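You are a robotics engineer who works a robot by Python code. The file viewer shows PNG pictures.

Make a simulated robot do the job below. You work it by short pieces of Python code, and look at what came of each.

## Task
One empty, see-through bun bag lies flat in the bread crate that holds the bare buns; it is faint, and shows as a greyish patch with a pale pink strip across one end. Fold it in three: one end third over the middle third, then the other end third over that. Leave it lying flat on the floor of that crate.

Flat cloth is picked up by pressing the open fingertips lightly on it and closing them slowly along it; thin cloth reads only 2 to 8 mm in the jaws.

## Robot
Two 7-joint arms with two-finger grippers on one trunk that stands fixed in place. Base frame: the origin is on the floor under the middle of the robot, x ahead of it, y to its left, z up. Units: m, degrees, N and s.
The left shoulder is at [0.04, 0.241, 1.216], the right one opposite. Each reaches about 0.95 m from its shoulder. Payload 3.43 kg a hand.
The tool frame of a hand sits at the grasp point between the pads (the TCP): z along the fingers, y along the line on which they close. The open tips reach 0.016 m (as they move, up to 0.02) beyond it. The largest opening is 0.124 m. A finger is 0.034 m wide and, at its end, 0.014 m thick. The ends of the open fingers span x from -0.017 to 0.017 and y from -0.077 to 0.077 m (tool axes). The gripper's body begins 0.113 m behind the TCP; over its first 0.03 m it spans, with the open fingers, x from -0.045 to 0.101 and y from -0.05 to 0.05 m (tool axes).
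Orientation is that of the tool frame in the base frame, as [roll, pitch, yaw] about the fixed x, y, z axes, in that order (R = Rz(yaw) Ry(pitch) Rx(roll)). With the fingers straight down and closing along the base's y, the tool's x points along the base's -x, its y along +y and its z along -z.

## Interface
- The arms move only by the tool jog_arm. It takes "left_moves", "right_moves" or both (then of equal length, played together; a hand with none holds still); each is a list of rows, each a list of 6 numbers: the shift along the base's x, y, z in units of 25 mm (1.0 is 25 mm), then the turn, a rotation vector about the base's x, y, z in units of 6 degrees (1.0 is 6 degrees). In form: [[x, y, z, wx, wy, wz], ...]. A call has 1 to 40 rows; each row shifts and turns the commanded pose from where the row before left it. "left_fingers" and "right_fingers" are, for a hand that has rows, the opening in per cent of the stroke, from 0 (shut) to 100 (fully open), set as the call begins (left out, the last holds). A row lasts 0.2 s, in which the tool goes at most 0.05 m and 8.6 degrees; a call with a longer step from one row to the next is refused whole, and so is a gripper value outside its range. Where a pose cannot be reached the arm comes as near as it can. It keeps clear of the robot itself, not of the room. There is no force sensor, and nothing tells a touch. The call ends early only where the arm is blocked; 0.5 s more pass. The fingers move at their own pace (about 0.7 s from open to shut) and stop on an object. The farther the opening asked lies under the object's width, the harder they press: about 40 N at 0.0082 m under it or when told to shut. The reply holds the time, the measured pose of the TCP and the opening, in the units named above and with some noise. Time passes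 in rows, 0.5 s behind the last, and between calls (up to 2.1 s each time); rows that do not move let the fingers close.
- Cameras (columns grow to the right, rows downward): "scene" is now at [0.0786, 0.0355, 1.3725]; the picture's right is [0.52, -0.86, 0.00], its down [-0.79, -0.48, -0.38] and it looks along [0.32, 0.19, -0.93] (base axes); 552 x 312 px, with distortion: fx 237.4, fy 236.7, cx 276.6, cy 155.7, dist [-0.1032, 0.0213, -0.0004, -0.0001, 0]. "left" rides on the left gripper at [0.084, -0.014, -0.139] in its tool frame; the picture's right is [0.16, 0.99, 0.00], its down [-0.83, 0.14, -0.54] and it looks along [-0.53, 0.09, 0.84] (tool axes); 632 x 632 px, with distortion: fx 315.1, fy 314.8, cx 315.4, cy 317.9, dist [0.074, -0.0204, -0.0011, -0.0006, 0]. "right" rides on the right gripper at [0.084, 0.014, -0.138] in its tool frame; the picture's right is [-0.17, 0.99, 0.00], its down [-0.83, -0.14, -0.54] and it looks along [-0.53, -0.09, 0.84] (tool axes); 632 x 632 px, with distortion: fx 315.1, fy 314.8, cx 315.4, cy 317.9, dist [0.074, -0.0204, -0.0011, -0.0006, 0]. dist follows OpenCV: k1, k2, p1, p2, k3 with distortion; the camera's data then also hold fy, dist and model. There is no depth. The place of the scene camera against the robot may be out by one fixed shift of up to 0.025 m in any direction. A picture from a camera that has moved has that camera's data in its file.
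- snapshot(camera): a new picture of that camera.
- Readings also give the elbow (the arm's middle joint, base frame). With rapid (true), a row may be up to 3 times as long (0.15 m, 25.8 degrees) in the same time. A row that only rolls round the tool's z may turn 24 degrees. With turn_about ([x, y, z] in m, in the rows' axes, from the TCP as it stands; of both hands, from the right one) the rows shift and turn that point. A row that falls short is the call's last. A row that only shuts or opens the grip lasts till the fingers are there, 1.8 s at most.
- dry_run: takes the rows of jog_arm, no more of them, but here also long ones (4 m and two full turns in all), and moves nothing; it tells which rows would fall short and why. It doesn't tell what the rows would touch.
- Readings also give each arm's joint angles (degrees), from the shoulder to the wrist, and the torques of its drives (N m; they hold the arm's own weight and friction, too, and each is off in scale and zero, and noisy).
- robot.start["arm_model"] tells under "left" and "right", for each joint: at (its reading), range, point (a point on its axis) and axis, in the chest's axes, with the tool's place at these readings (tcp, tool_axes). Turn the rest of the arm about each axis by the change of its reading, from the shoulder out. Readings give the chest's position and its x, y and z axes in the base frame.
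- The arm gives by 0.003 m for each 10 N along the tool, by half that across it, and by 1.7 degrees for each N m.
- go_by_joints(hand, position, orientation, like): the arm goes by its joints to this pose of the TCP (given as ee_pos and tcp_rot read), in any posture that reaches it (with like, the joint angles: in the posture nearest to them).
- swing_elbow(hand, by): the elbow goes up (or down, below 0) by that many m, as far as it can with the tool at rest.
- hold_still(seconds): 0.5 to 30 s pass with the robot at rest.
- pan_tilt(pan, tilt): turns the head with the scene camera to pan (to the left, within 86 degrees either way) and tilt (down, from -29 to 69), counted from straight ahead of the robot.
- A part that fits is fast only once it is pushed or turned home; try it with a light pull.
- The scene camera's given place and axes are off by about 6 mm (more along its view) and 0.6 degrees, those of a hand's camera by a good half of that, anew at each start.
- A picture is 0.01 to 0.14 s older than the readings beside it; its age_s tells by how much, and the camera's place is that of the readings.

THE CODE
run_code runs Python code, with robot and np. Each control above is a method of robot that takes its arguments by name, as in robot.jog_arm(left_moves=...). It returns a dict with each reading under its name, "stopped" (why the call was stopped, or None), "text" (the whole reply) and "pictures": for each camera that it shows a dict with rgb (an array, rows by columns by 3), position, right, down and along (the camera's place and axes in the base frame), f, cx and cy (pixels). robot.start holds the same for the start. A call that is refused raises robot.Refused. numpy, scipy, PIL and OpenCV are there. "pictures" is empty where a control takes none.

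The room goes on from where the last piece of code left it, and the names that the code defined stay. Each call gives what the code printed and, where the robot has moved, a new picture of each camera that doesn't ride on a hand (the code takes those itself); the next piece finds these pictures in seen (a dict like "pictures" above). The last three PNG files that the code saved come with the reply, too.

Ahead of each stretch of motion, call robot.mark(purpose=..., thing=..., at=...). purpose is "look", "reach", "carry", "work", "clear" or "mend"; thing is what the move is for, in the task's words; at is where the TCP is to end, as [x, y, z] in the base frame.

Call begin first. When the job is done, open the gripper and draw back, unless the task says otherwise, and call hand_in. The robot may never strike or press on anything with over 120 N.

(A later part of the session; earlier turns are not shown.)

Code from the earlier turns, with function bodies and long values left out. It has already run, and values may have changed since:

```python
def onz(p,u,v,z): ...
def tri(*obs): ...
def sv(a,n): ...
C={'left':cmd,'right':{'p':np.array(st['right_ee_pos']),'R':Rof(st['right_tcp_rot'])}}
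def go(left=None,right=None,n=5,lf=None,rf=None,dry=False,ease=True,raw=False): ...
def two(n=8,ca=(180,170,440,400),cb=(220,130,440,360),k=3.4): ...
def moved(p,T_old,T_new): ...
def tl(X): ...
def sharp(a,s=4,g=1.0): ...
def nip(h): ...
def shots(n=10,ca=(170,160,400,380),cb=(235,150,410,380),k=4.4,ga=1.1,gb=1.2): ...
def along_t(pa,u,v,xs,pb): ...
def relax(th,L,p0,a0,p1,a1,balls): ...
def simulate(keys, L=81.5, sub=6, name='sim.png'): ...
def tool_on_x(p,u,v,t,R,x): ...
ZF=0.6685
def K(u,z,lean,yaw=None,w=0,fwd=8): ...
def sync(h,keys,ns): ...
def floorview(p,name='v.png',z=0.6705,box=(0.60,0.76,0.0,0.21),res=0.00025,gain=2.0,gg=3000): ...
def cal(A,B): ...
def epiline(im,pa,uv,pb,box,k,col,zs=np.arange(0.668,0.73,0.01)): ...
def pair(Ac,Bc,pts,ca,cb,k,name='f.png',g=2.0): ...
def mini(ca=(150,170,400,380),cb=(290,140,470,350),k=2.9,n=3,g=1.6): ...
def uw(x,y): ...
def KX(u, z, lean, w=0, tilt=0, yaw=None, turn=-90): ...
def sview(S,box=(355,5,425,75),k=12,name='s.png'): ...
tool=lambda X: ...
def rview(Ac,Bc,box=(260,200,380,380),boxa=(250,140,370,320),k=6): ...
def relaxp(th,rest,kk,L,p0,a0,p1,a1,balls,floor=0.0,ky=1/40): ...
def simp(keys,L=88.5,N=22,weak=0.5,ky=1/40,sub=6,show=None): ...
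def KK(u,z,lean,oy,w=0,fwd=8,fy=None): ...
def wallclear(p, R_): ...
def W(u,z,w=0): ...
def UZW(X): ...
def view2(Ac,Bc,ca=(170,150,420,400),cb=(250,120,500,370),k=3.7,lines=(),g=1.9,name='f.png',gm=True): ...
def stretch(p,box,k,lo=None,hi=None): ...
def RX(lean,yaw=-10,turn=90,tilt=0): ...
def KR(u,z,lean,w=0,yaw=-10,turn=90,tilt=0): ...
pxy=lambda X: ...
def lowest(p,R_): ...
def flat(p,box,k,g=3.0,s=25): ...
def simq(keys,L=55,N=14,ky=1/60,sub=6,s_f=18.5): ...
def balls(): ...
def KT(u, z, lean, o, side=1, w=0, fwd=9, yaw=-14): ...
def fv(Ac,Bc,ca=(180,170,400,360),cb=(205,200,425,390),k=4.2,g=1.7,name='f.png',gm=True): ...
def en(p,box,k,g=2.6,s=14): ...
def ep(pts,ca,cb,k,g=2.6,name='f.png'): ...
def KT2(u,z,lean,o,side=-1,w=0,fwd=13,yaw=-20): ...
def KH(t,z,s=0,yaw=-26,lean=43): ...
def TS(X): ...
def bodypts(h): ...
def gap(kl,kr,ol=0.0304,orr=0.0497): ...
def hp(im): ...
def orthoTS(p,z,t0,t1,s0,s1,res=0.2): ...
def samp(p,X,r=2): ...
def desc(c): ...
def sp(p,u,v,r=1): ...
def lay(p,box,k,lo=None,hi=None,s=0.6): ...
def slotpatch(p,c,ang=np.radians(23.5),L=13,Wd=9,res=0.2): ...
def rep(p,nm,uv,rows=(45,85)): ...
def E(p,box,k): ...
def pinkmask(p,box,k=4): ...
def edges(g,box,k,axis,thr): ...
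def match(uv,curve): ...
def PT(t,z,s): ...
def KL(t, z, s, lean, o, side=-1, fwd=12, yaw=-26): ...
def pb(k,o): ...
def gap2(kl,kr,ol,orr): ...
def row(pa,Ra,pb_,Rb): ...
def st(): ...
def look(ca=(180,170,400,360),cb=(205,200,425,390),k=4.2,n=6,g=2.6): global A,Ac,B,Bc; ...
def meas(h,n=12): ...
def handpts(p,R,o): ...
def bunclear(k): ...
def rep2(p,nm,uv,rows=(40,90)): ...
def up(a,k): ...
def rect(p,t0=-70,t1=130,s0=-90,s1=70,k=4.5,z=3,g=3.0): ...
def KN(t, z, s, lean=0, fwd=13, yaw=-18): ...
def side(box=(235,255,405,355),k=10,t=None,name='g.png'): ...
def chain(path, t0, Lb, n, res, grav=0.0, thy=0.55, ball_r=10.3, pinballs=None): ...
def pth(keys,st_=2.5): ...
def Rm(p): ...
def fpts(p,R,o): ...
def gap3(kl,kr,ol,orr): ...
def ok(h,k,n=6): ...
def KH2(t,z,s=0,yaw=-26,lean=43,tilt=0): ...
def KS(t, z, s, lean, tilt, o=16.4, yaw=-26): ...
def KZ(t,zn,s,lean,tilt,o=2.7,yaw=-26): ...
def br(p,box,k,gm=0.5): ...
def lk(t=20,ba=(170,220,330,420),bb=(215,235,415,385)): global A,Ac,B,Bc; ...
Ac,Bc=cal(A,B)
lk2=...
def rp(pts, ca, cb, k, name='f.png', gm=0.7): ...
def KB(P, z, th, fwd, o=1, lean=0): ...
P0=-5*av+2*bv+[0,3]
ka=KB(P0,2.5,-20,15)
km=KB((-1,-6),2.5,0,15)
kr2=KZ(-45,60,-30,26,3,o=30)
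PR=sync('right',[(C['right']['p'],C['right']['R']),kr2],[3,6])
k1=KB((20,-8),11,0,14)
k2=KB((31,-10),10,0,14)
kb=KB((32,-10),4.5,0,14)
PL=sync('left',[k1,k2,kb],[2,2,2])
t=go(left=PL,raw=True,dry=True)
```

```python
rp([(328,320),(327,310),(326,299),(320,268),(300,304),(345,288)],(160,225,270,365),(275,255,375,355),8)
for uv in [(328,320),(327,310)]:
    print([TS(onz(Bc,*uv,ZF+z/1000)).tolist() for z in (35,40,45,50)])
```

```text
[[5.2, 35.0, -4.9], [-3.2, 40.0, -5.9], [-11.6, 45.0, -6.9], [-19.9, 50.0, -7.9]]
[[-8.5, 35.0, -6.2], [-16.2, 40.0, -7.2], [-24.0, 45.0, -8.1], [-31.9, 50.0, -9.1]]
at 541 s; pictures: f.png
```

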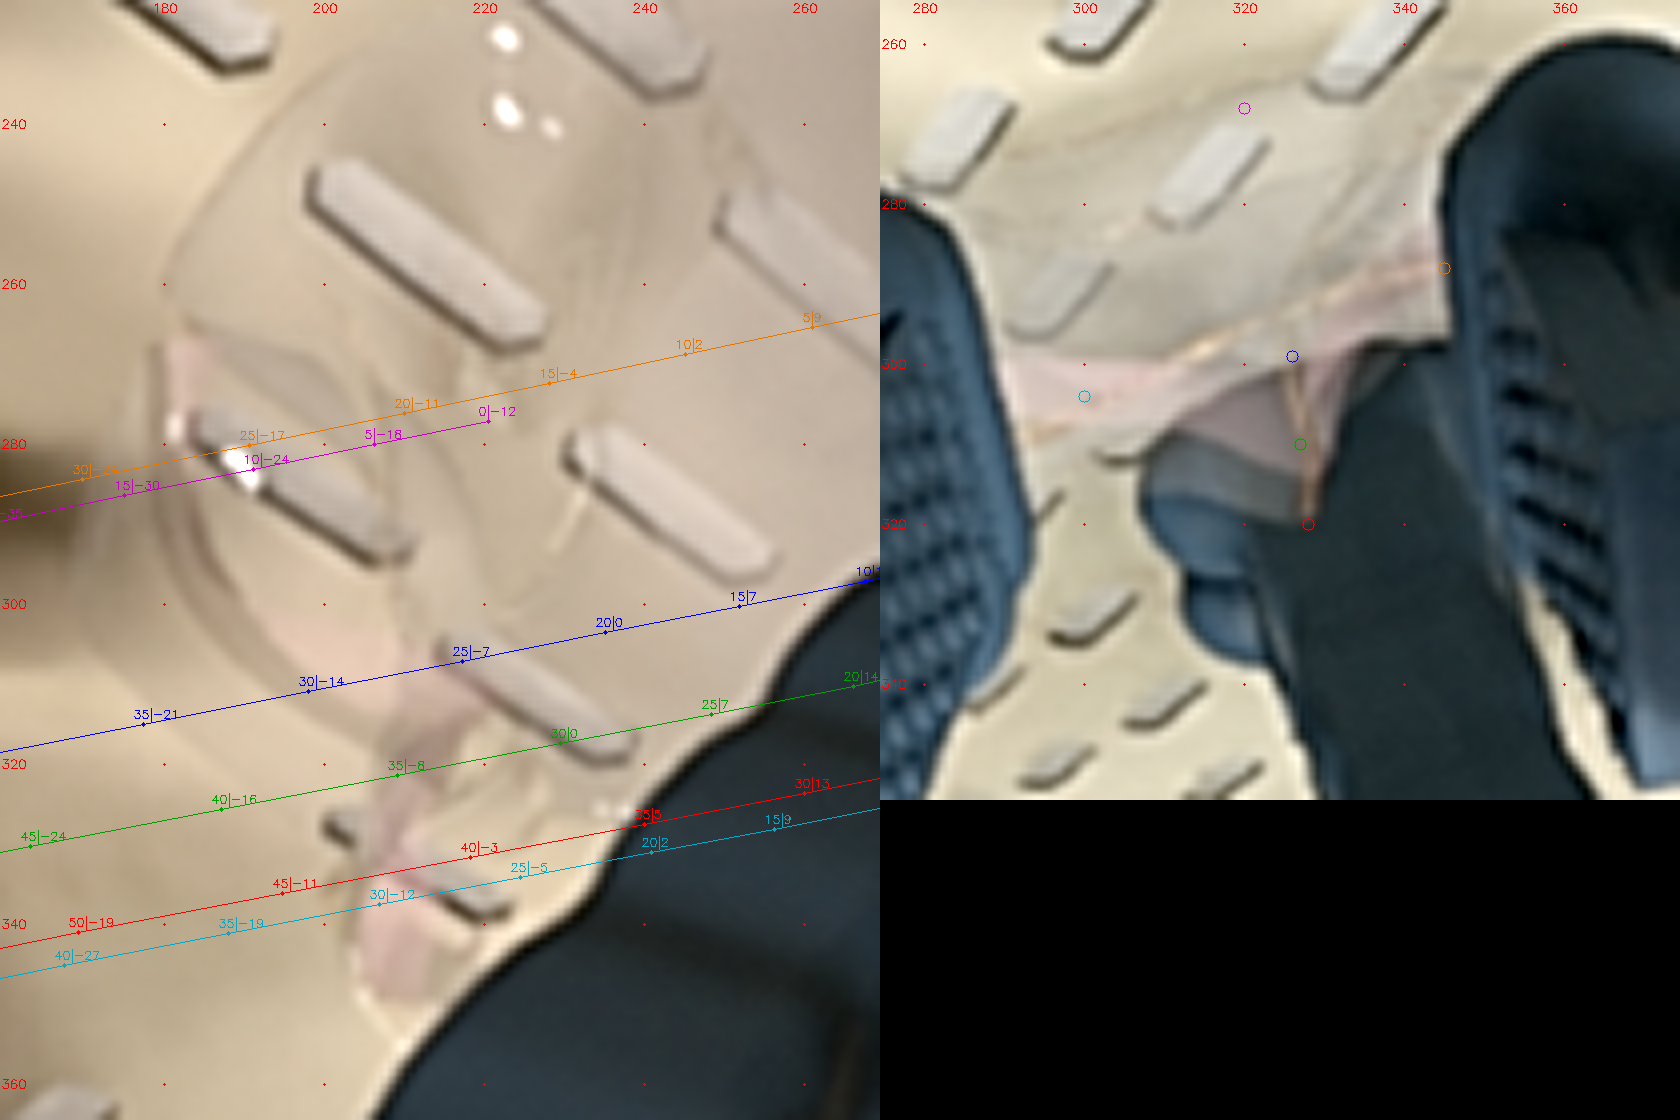

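```python
kl=(C['left']['p'],C['left']['R'])
S0=-24
ks=[KZ(-22,62,S0,23,3,o=3),KZ(-7,58,S0,23,3,o=3),KZ(-2,54,S0,23,3,o=3),KZ(8,50.5,S0-1,23,3,o=3)]
PR=sync('right',ks,[4,2,2,4])
t=go(right=PR,raw=True,dry=True);print([gap3(kl,b,1,3) for b in PR][-5:])
if 'every row' in t and gap3(kl,ks[-1],1,3)[1]>5:
    robot.mark(purpose='work',thing='bun bag: fold the pink third over',at=ks[-1][0].tolist())
    r=go(right=PR,raw=True,rf=3/1.24)
    st();lk2(0,ba=(170,190,350,370));sv(en(Ac,(170,200,320,370),6,3),'h.png')
```

```text
every row is in reach
[(14.5, 6.8), (12.0, 4.5), (9.6, 2.8), (7.3, 2.4), (5.2, 3.3)]
at 541 s; pictures: scene
```

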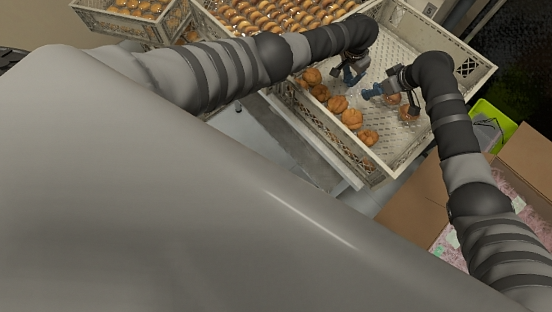

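```python
for th,ln in [(0,-3),(0,-5),(6,-3),(10,0)]:
    k=KB((32,-10),5.5,th,14,lean=ln);k2=KB((45,-10),7,th,14,lean=ln)
    print(th,ln,ok('left',k),ok('left',k2),wallclear(*k),wallclear(*k2),[gap3(k,b,1,3) for b in PR][-3:],gap3(k2,KZ(19,40,-26,23,3,o=3),1,3))
```

```text
0 -3 True True (38, 250) (25, 263) [(11.9, 10.1), (9.4, 7.7), (6.8, 5.3)] (8.5, 3.8)
0 -5 True True (34, 255) (21, 268) [(13.3, 15.4), (10.8, 13.3), (8.2, 11.0)] (9.5, 7.1)
6 -3 True True (26, 248) (13, 261) [(11.4, 11.2), (8.9, 8.6), (6.5, 6.4)] (7.9, 3.2)
10 0 True True (25, 241) (12, 254) [(8.5, 5.6), (6.1, 5.4), (3.6, 4.6)] (5.7, 1.9)
at 541 s; pictures: scene
```

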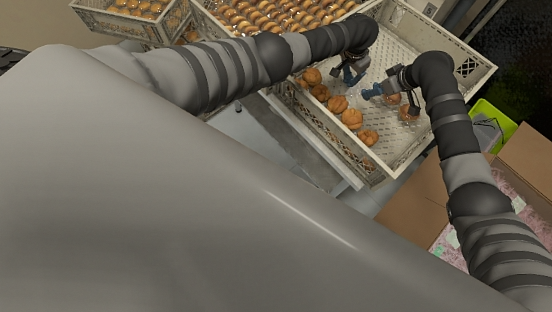

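```python
kl=KB((32,-10),5.8,0,14,lean=-5)
PL=sync('left',[kl,kl],[4,8])
t=go(left=PL,right=PR,raw=True,dry=True);g_=[gap3(a,b,1,3) for a,b in zip(PL,PR)];print(g_[-5:])
if 'every row' in t:
    robot.mark(purpose='work',thing='bun bag: fold the pink third over',at=ks[-1][0].tolist())
    r=go(left=PL,right=PR,raw=True,rf=3/1.24)
    st();lk2(0,ba=(170,190,350,370));sv(en(Ac,(170,200,320,370),6,3),'h.png')
```

```text
every row is in reach
[(18.5, 20.1), (15.9, 17.5), (13.3, 15.2), (10.8, 13.1), (8.2, 10.9)]
t 543.8 stopped None
  left [0.7083, 0.0875, 0.6868] err mm [-1.8 -0.2  2.5] rot err [0.5 0.4 0.3] open 0.0002 tau [27.48, -0.87, 3.96, 7.54] q [57.2, -2.1, -42.3, 21.9, 62.6, -73.0, 9.7] elb [0.3581, 0.2053, 1.039]
  right [0.6799, 0.0507, 0.7251] err mm [ 0.3 -0.1  0.8] rot err [ 0.3 -0.  -0.1] open 0.0024 tau [23.44, -4.36, 3.31, 7.32] q [51.6, -4.5, -45.8, 40.7, 63.7, -75.1, -13.3] elb [0.3392, -0.1902, 1.0079]
[[31.2, 8.3, -11.5], [31.6, 12.4, 5.9], [49.9, 6.7, -11.7], [50.4, 10.9, 5.8], [-8.9, 45.3, -3.4], [7.5, 52.4, -3.4], [-8.5, 44.3, -24.5], [8.0, 51.4, -24.4]]
at 544 s; pictures: scene, f.png, g.png, h.png
```

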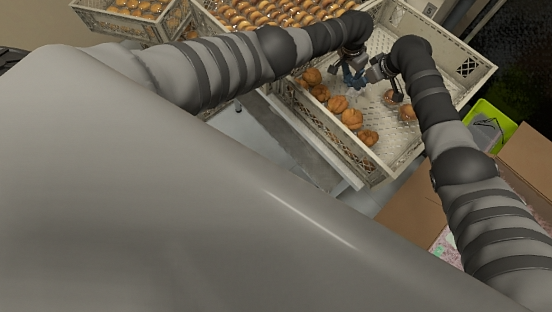

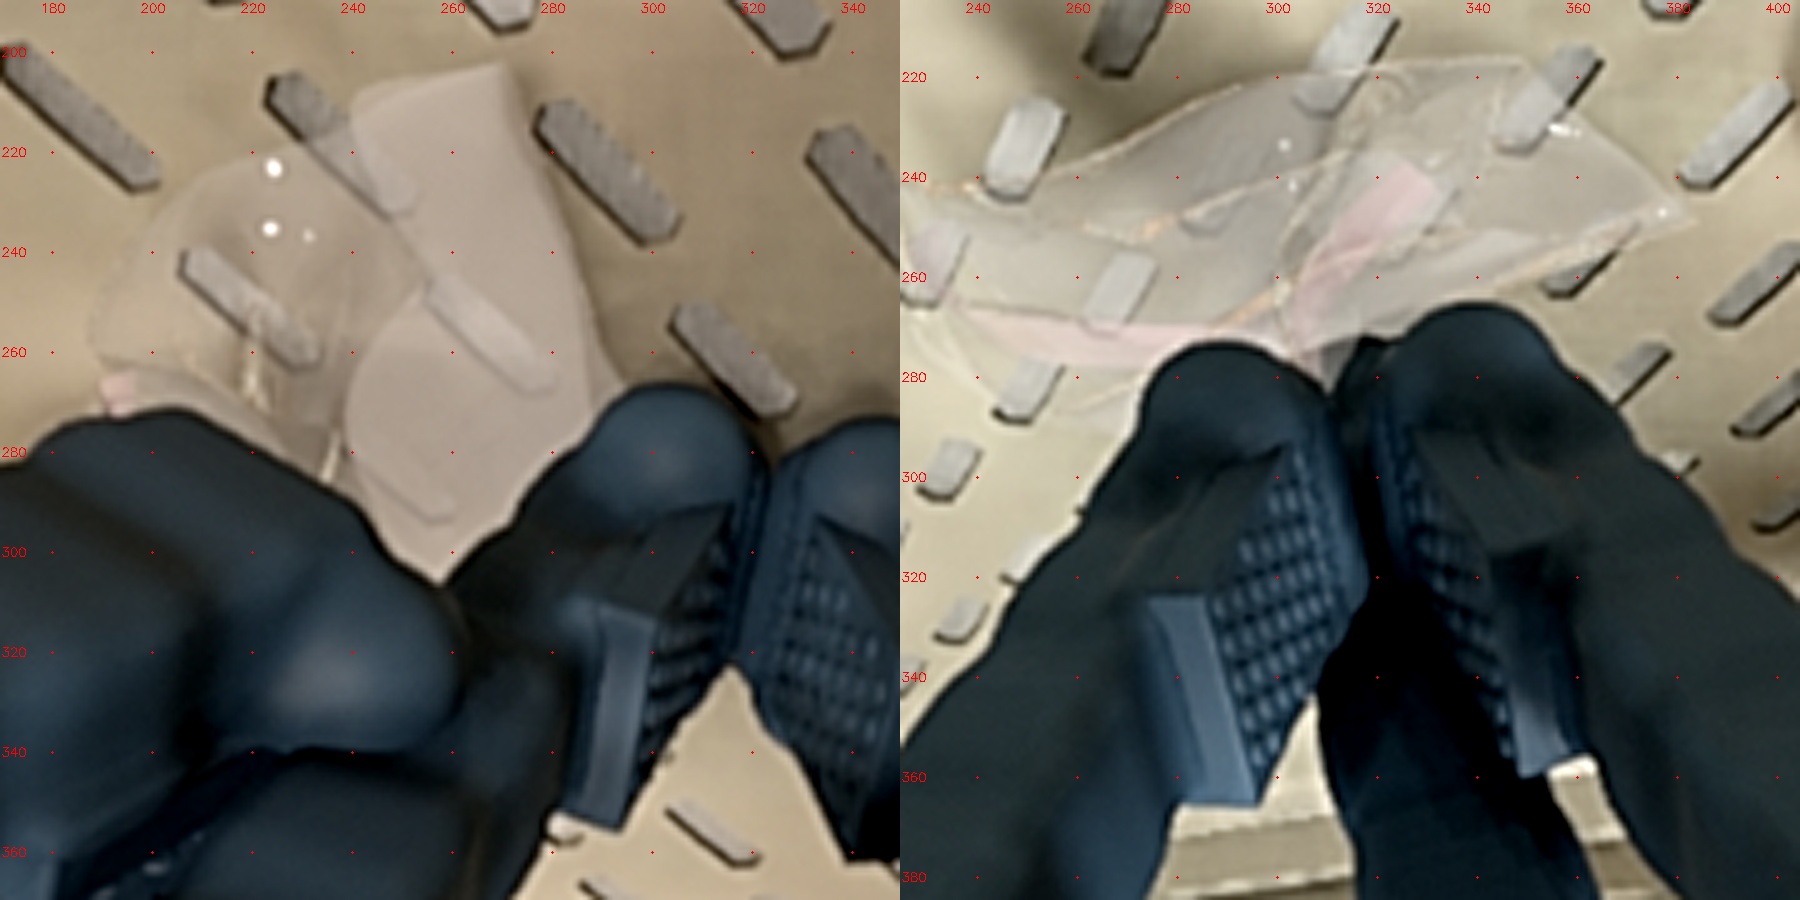

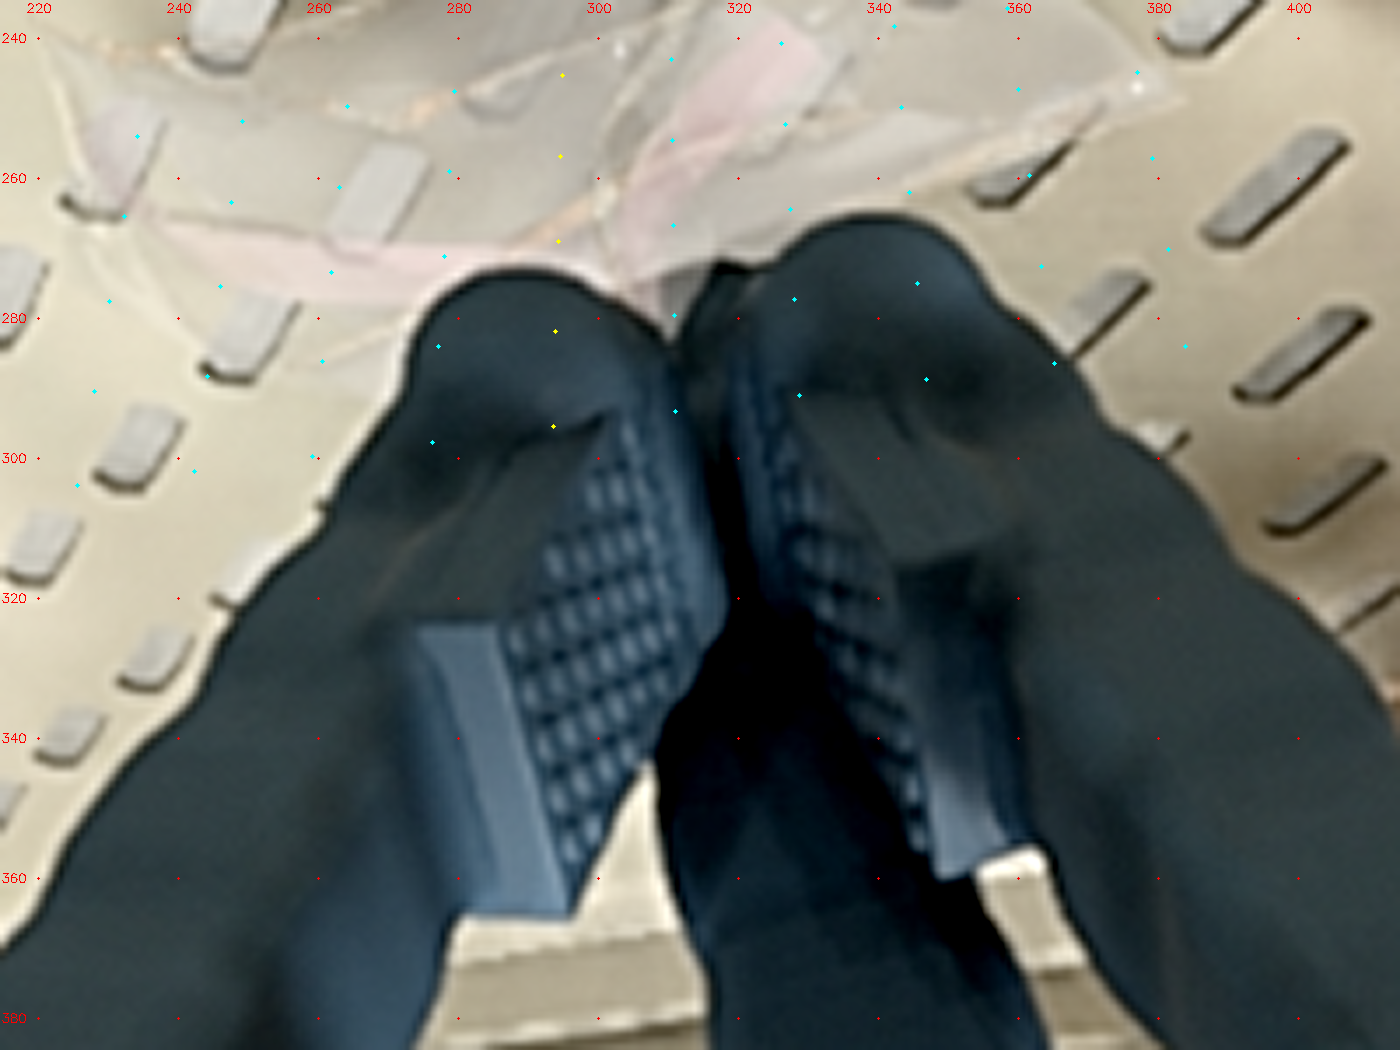

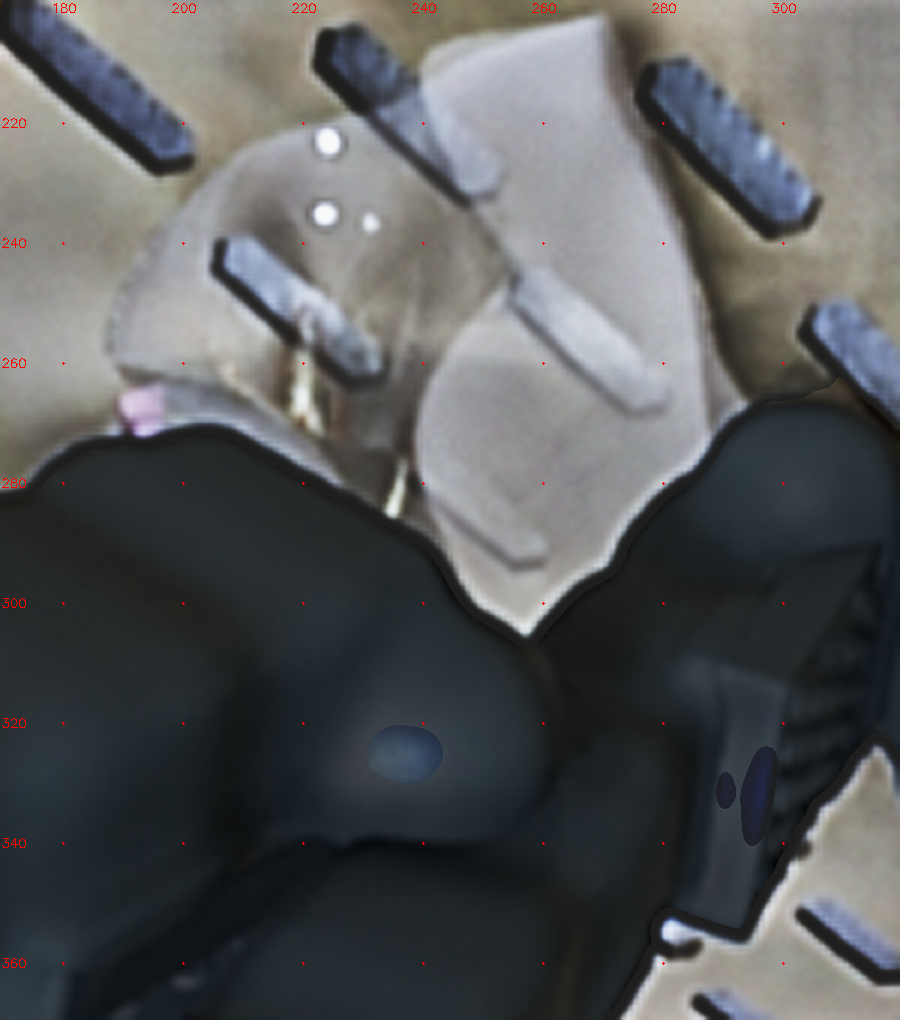

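```python
for nm,uv in [('crest pink',(305,272)),('far pink',(275,273)),('far pink end',(237,268)),('near pink end',(328,241)),('hinge mid',(305,219)),('hinge near',(349,216)),('hinge far',(250,242))]:
    print(nm,[TS(onz(Bc,*uv,ZF+z/1000)).tolist() for z in ((20,25,30,35) if 'pink' in nm else (0,5,10))])
X,e=tri((Ac,193,267),(Bc,328,241));print(TS(X),e)
sv(br(Bc,(205,200,395,320),8,0.9),'f.png');sv(en(Bc,(205,200,395,320),8,3),'g.png')
```

```text
crest pink [[3.8, 20.0, -5.7], [-1.6, 25.0, -6.9], [-6.9, 30.0, -8.0], [-12.3, 35.0, -9.1]]
far pink [[1.2, 20.0, 12.2], [-4.0, 25.0, 10.4], [-9.3, 30.0, 8.5], [-14.6, 35.0, 6.7]]
far pink end [[-7.2, 20.0, 32.7], [-12.1, 25.0, 30.1], [-17.1, 30.0, 27.4], [-22.0, 35.0, 24.8]]
near pink end [[-17.7, 20.0, -22.9], [-22.3, 25.0, -23.5], [-26.8, 30.0, -24.0], [-31.4, 35.0, -24.4]]
hinge mid [[-18.4, 0.0, -10.4], [-22.3, 5.0, -11.3], [-26.2, 10.0, -12.1]]
hinge near [[-15.6, 0.0, -35.5], [-19.6, 5.0, -35.6], [-23.6, 10.0, -35.6]]
hinge far [[-7.8, 0.0, 26.5], [-12.1, 5.0, 24.4], [-16.3, 10.0, 22.4]]
[-19.4  22.7 -22.5] [array([-0.7, -2. ]), array([-1.2,  1.3])]
at 544 s; pictures: f.png, g.png
```

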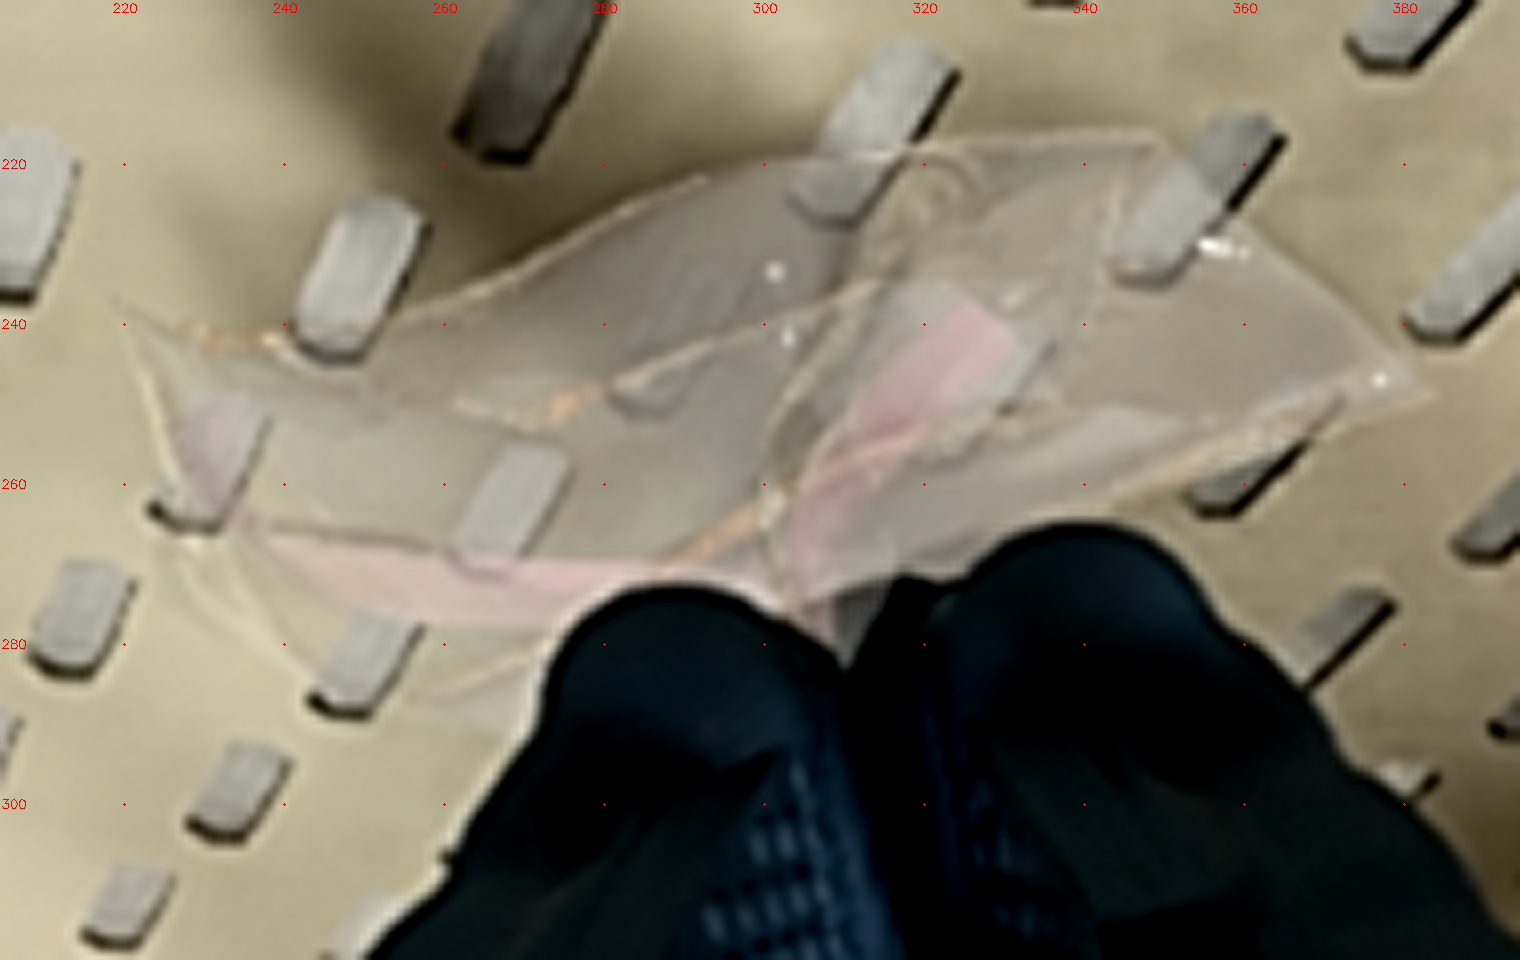

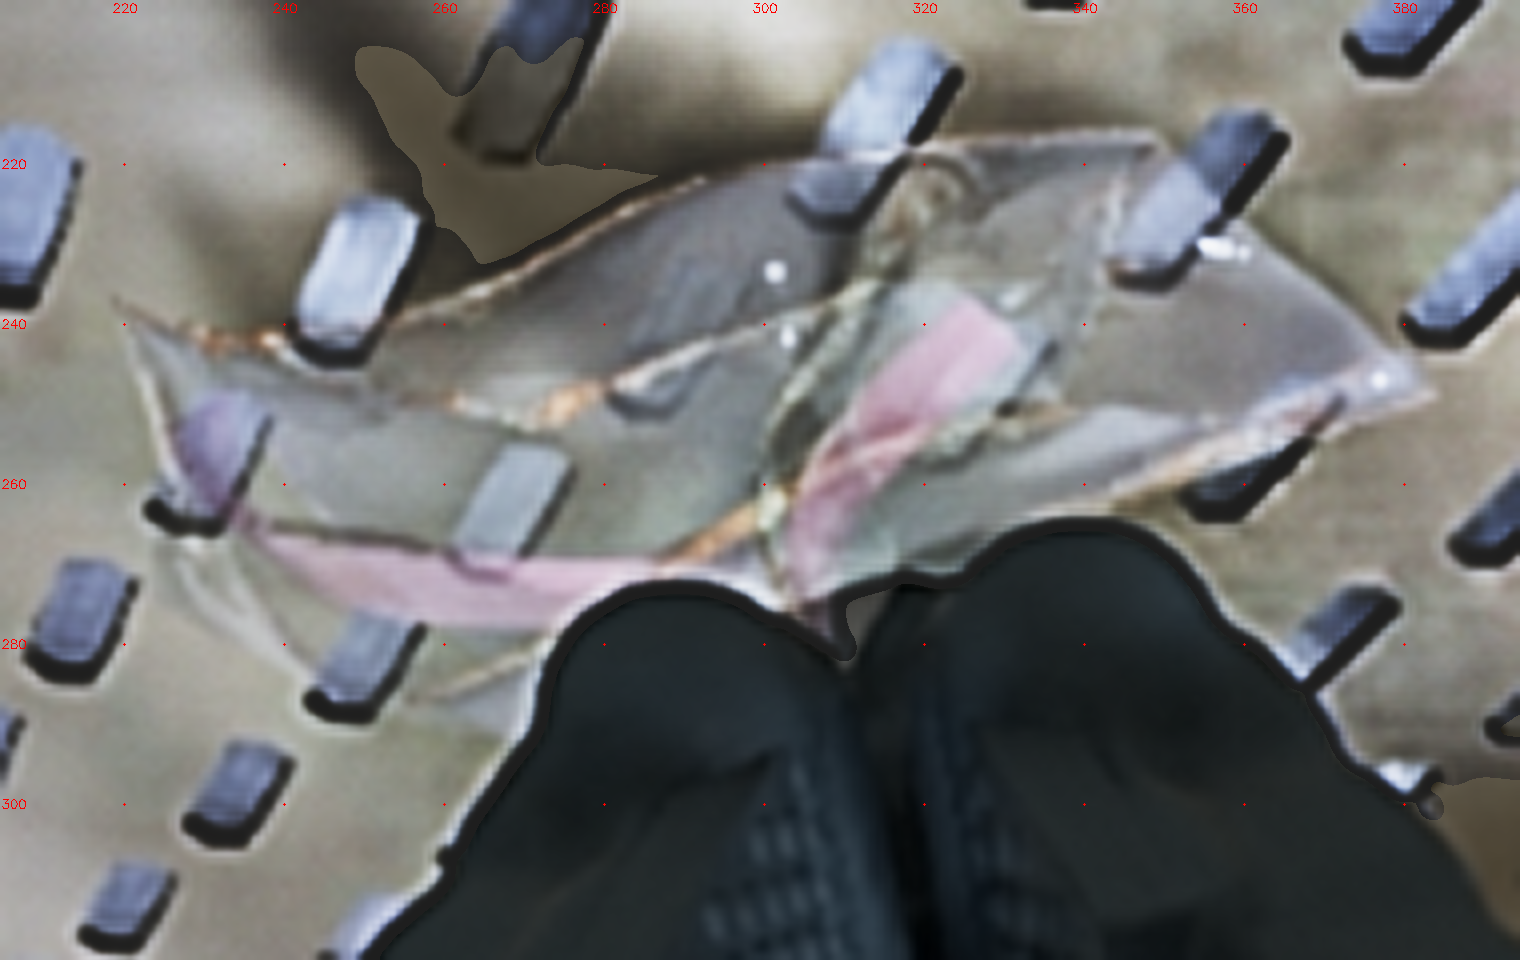

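```python
kl2=KB((46,-10),7,0,14,lean=-5)
ks=[KZ(14,45.5,-26,23,3,o=3),KZ(20,36,-27,23,3,o=3)]
PR=sync('right',ks,[4,4]);PL=sync('left',[kl2,kl2],[5,3])
t=go(left=PL,right=PR,raw=True,dry=True);g_=[gap3(a,b,1,3) for a,b in zip(PL,PR)];print(g_)
if 'every row' in t and min(x[1] for x in g_)>5:
    robot.mark(purpose='work',thing='bun bag: fold the pink third over',at=ks[-1][0].tolist())
    r=go(left=PL,right=PR,raw=True)
    st();lk2(0,ba=(150,190,330,370));sv(en(Bc,(195,180,385,320),7,3),'g.png');sv(en(Ac,(150,190,320,360),6,3),'h.png')
```

```text
every row is in reach
[(11.1, 12.6), (13.1, 13.4), (14.6, 13.9), (14.9, 13.7), (14.1, 12.3), (12.6, 10.1), (11.1, 8.0), (9.5, 5.8)]
t 545.7 stopped None
  left [0.7126, 0.1014, 0.6885] err mm [-3.7  1.1  3. ] rot err [0.5 0.4 0.3] open 0.0002 tau [27.87, -0.76, 3.8, 7.46] q [58.7, -2.3, -41.5, 18.2, 63.1, -71.8, 6.5] elb [0.3632, 0.2036, 1.0461]
  right [0.683, 0.0633, 0.7112] err mm [-0.1  0.8  1.4] rot err [ 0.3 -0.  -0.3] open 0.0024 tau [24.16, -5.36, 2.76, 6.91] q [53.6, -8.4, -45.9, 31.5, 62.8, -69.6, -18.1] elb [0.3436, -0.1668, 1.018]
[[45.5, 10.0, -13.8], [46.1, 14.1, 3.7], [64.3, 8.4, -14.0], [64.8, 12.6, 3.6], [3.7, 31.4, -6.2], [20.2, 38.5, -6.1], [4.2, 30.4, -27.2], [20.7, 37.5, -27.1]]
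at 546 s; pictures: scene, f.png, g.png, h.png
```

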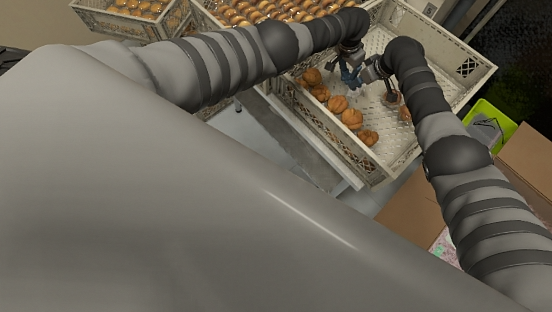

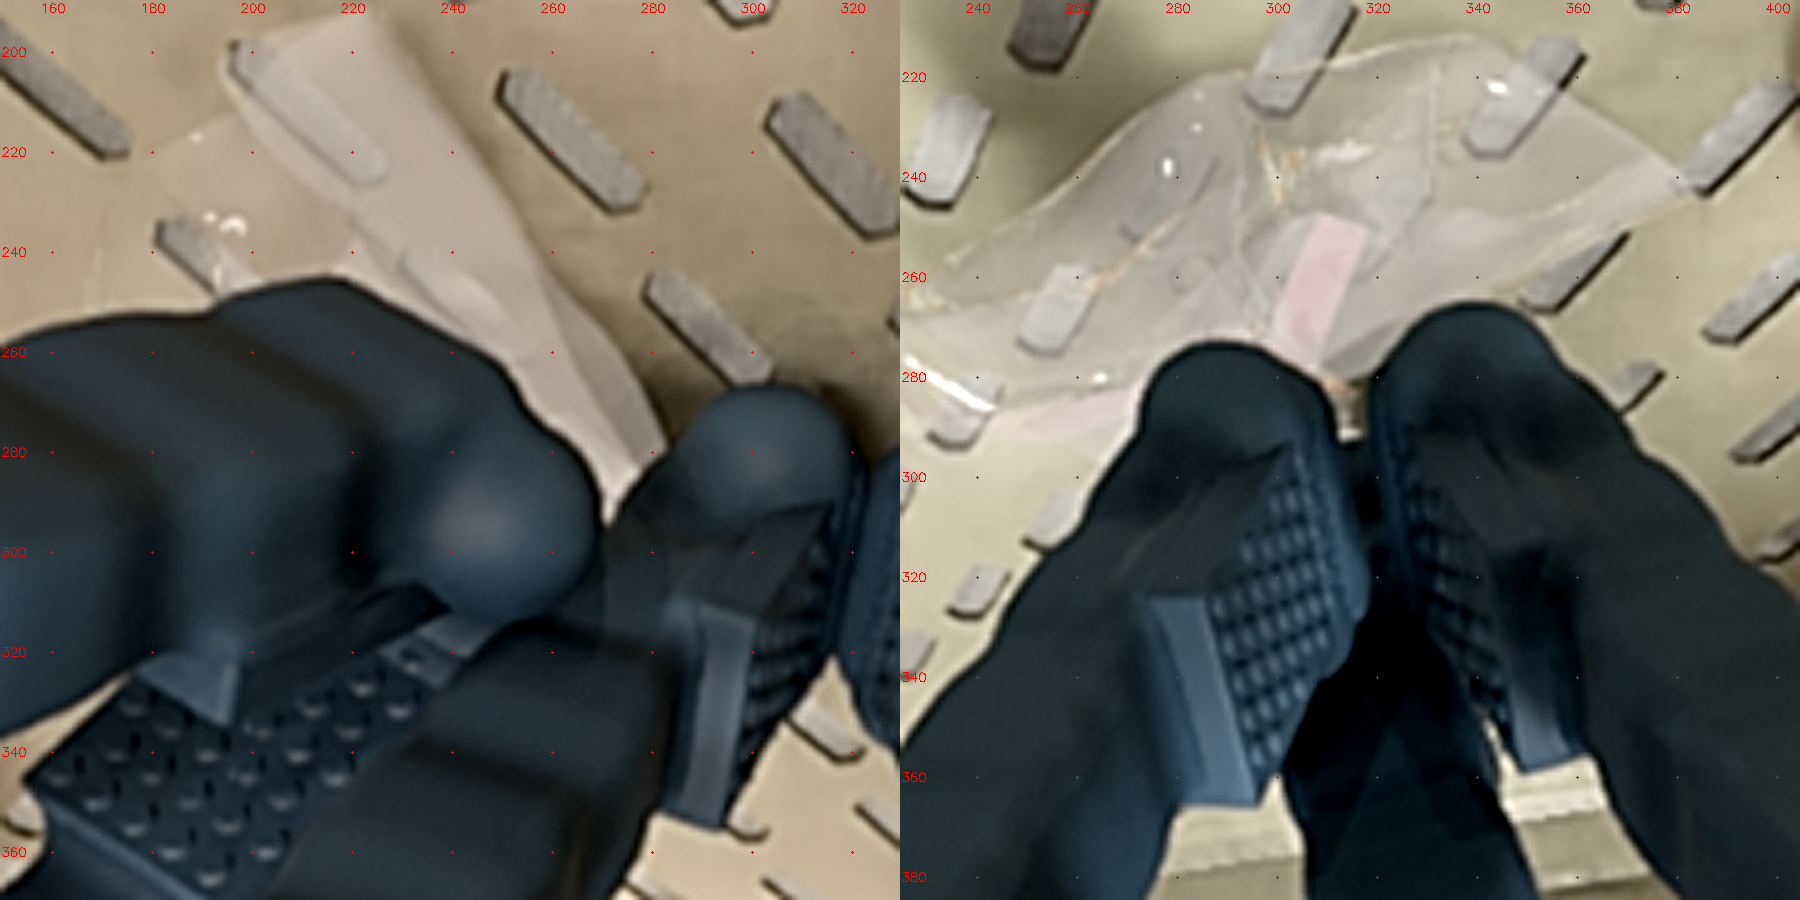

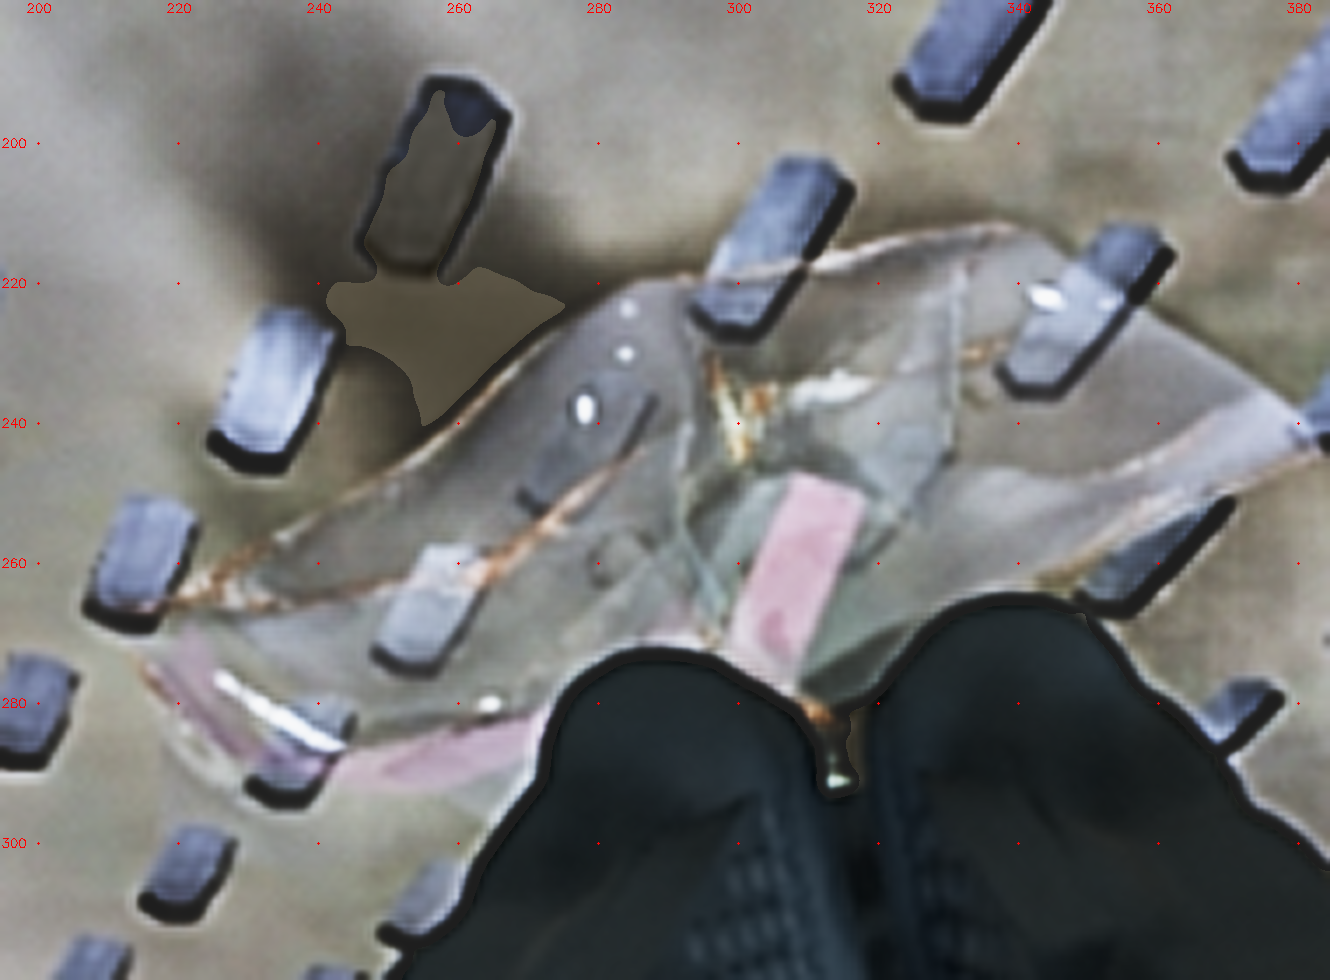

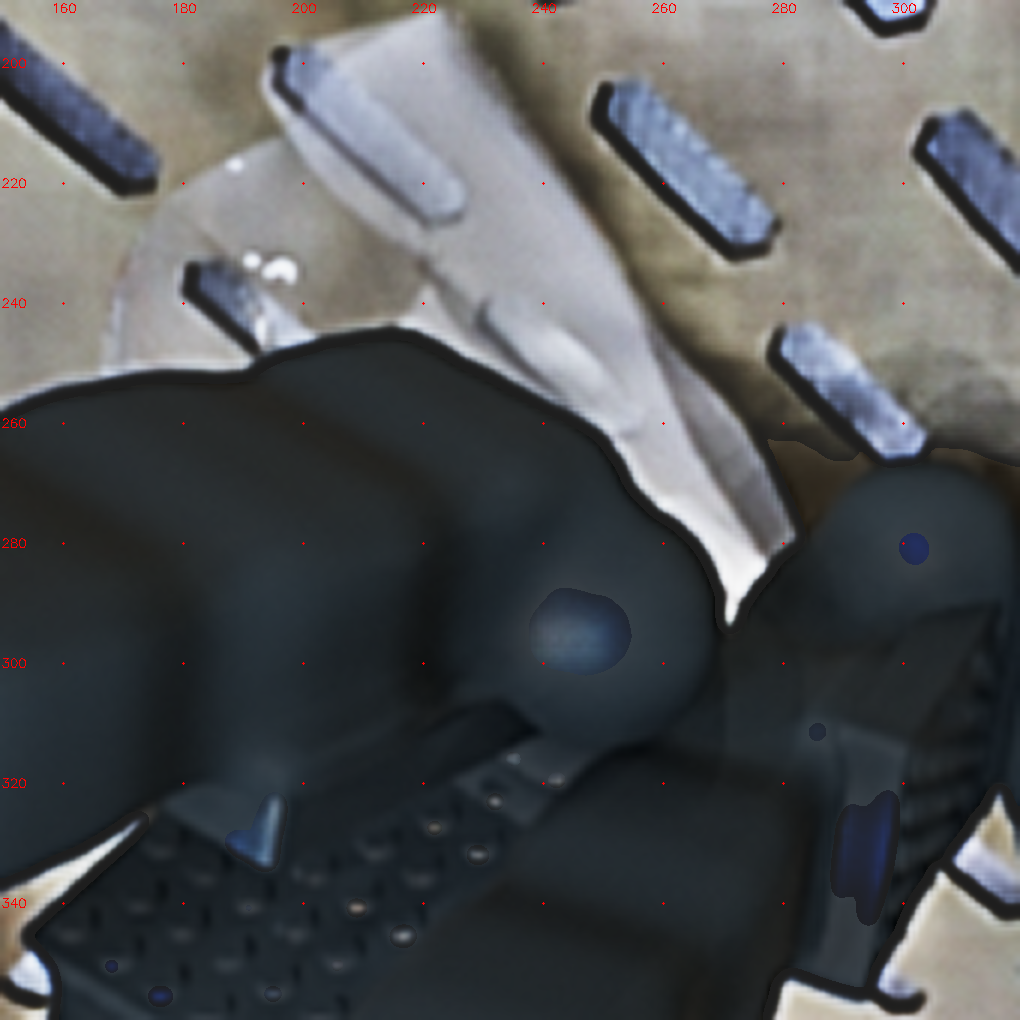

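```python
for nm,uv in [('crest pink',(300,273)),('far pink',(260,287)),('far pink end',(217,273)),('near pink end',(312,249)),('near pink mid',(306,270)),('pink near corner',(323,254)),('hinge mid',(287,220)),('hinge near',(339,211)),('hinge far',(217,265)),('heel near',(383,244)),('heel mid',(315,280))]:
    print(nm,[TS(onz(Bc,*uv,ZF+z/1000)).tolist() for z in ((10,15,20,25,30) if 'pink' in nm else (0,5,10))])
X,e=tri((Ac,223,191),(Bc,383,244));print(TS(X),e)
sv(rect(Bc,-40,60,-70,50,8,8,g=3),'f.png');sv(rect(Ac,-40,60,-70,50,8,4,g=3),'h.png')
```

```text
crest pink [[12.9, 10.0, -7.6], [7.5, 15.0, -8.9], [2.1, 20.0, -10.2], [-3.2, 25.0, -11.4], [-8.6, 30.0, -12.7]]
far pink [[20.7, 10.0, 19.4], [15.0, 15.0, 17.2], [9.3, 20.0, 14.8], [3.6, 25.0, 12.4], [-2.0, 30.0, 10.1]]
far pink end [[3.8, 10.0, 39.7], [-1.1, 15.0, 36.5], [-6.2, 20.0, 33.4], [-11.3, 25.0, 30.2], [-16.2, 30.0, 27.1]]
near pink end [[-4.4, 10.0, -18.1], [-9.0, 15.0, -18.9], [-13.8, 20.0, -19.8], [-18.5, 25.0, -20.7], [-23.2, 30.0, -21.5]]
near pink mid [[11.1, 10.0, -11.6], [5.8, 15.0, -12.7], [0.4, 20.0, -13.8], [-4.8, 25.0, -14.9], [-10.2, 30.0, -16.0]]
pink near corner [[0.3, 10.0, -23.4], [-4.5, 15.0, -24.0], [-9.3, 20.0, -24.6], [-14.3, 25.0, -25.3], [-19.1, 30.0, -25.9]]
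hinge mid [[-17.5, 0.0, -7.4], [-21.3, 5.0, -8.5], [-25.3, 10.0, -9.8]]
hinge near [[-18.0, 0.0, -34.9], [-21.8, 5.0, -35.0], [-25.6, 10.0, -35.2]]
hinge far [[7.2, 0.0, 42.8], [2.4, 5.0, 39.8], [-2.4, 10.0, 36.8]]
heel near [[9.2, 0.0, -57.1], [4.4, 5.0, -56.4], [-0.5, 10.0, -55.8]]
heel mid [[32.2, 0.0, -13.2], [26.5, 5.0, -14.2], [20.8, 10.0, -15.2]]
[  3.7   7.  -54.7] [array([-1.7, -4.7]), array([-2.8,  2.2])]
at 546 s; pictures: f.png, h.png
```

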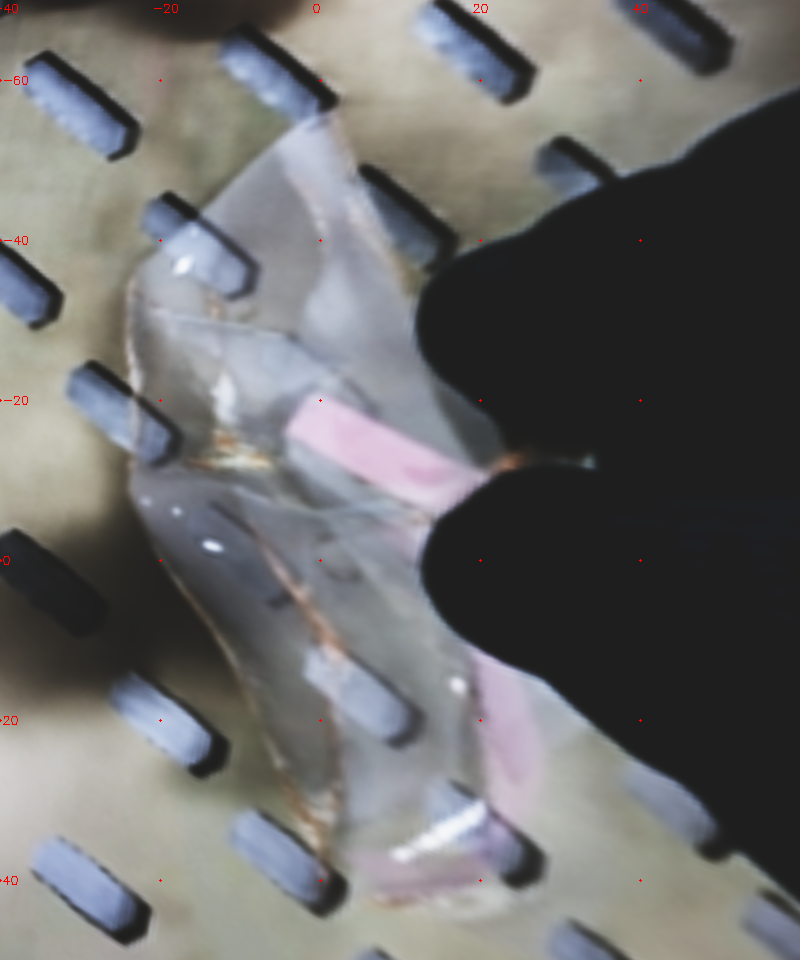

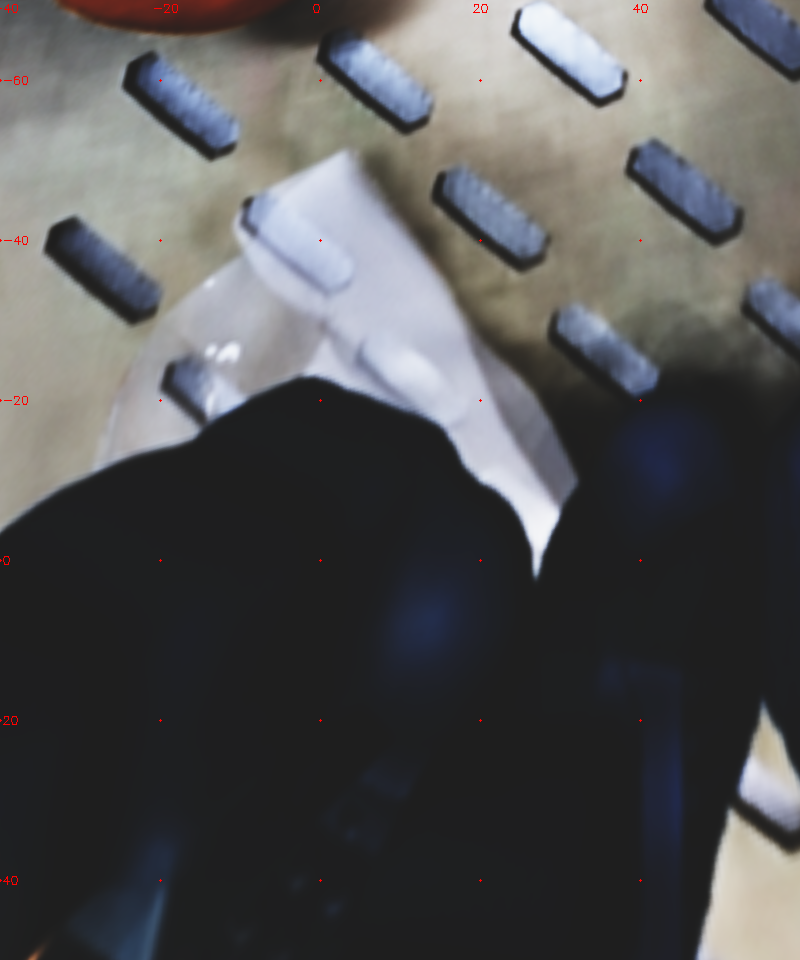

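```python
k=KZ(20,33,-43,23,2,o=16)
PR=sync('right',[k],[4])
t=go(right=PR,raw=True,dry=True);print(gap3(kl2,k,1,16))
if 'every row' in t:
    robot.mark(purpose='work',thing='bun bag: fold the pink third over',at=k[0].tolist())
    r=go(right=PR,raw=True,rf=16/1.24)
    st();lk2(0,ba=(150,170,330,350));sv(en(Bc,(195,190,395,330),7,3),'g.png');sv(rect(Bc,-40,60,-70,50,8,8,g=3),'h.png')
```

```text
every row is in reach
(9.3, 6.2)
t 547.1 stopped None
  right [0.6755, 0.0677, 0.7072] err mm [0.8 1.1 0.4] rot err [ 0.  -0.2  0.1] open 0.0157 tau [23.12, -4.59, 3.34, 7.08] q [52.4, -7.9, -46.0, 33.8, 62.9, -70.9, -16.9] elb [0.3359, -0.1687, 1.0115]
[[45.4, 10.0, -13.8], [45.9, 14.1, 3.7], [64.1, 8.4, -13.8], [64.6, 12.6, 3.6], [4.4, 27.5, -8.3], [20.9, 34.6, -8.3], [4.8, 26.3, -42.5], [21.3, 33.4, -42.7]]
at 547 s; pictures: scene, f.png, g.png, h.png
```

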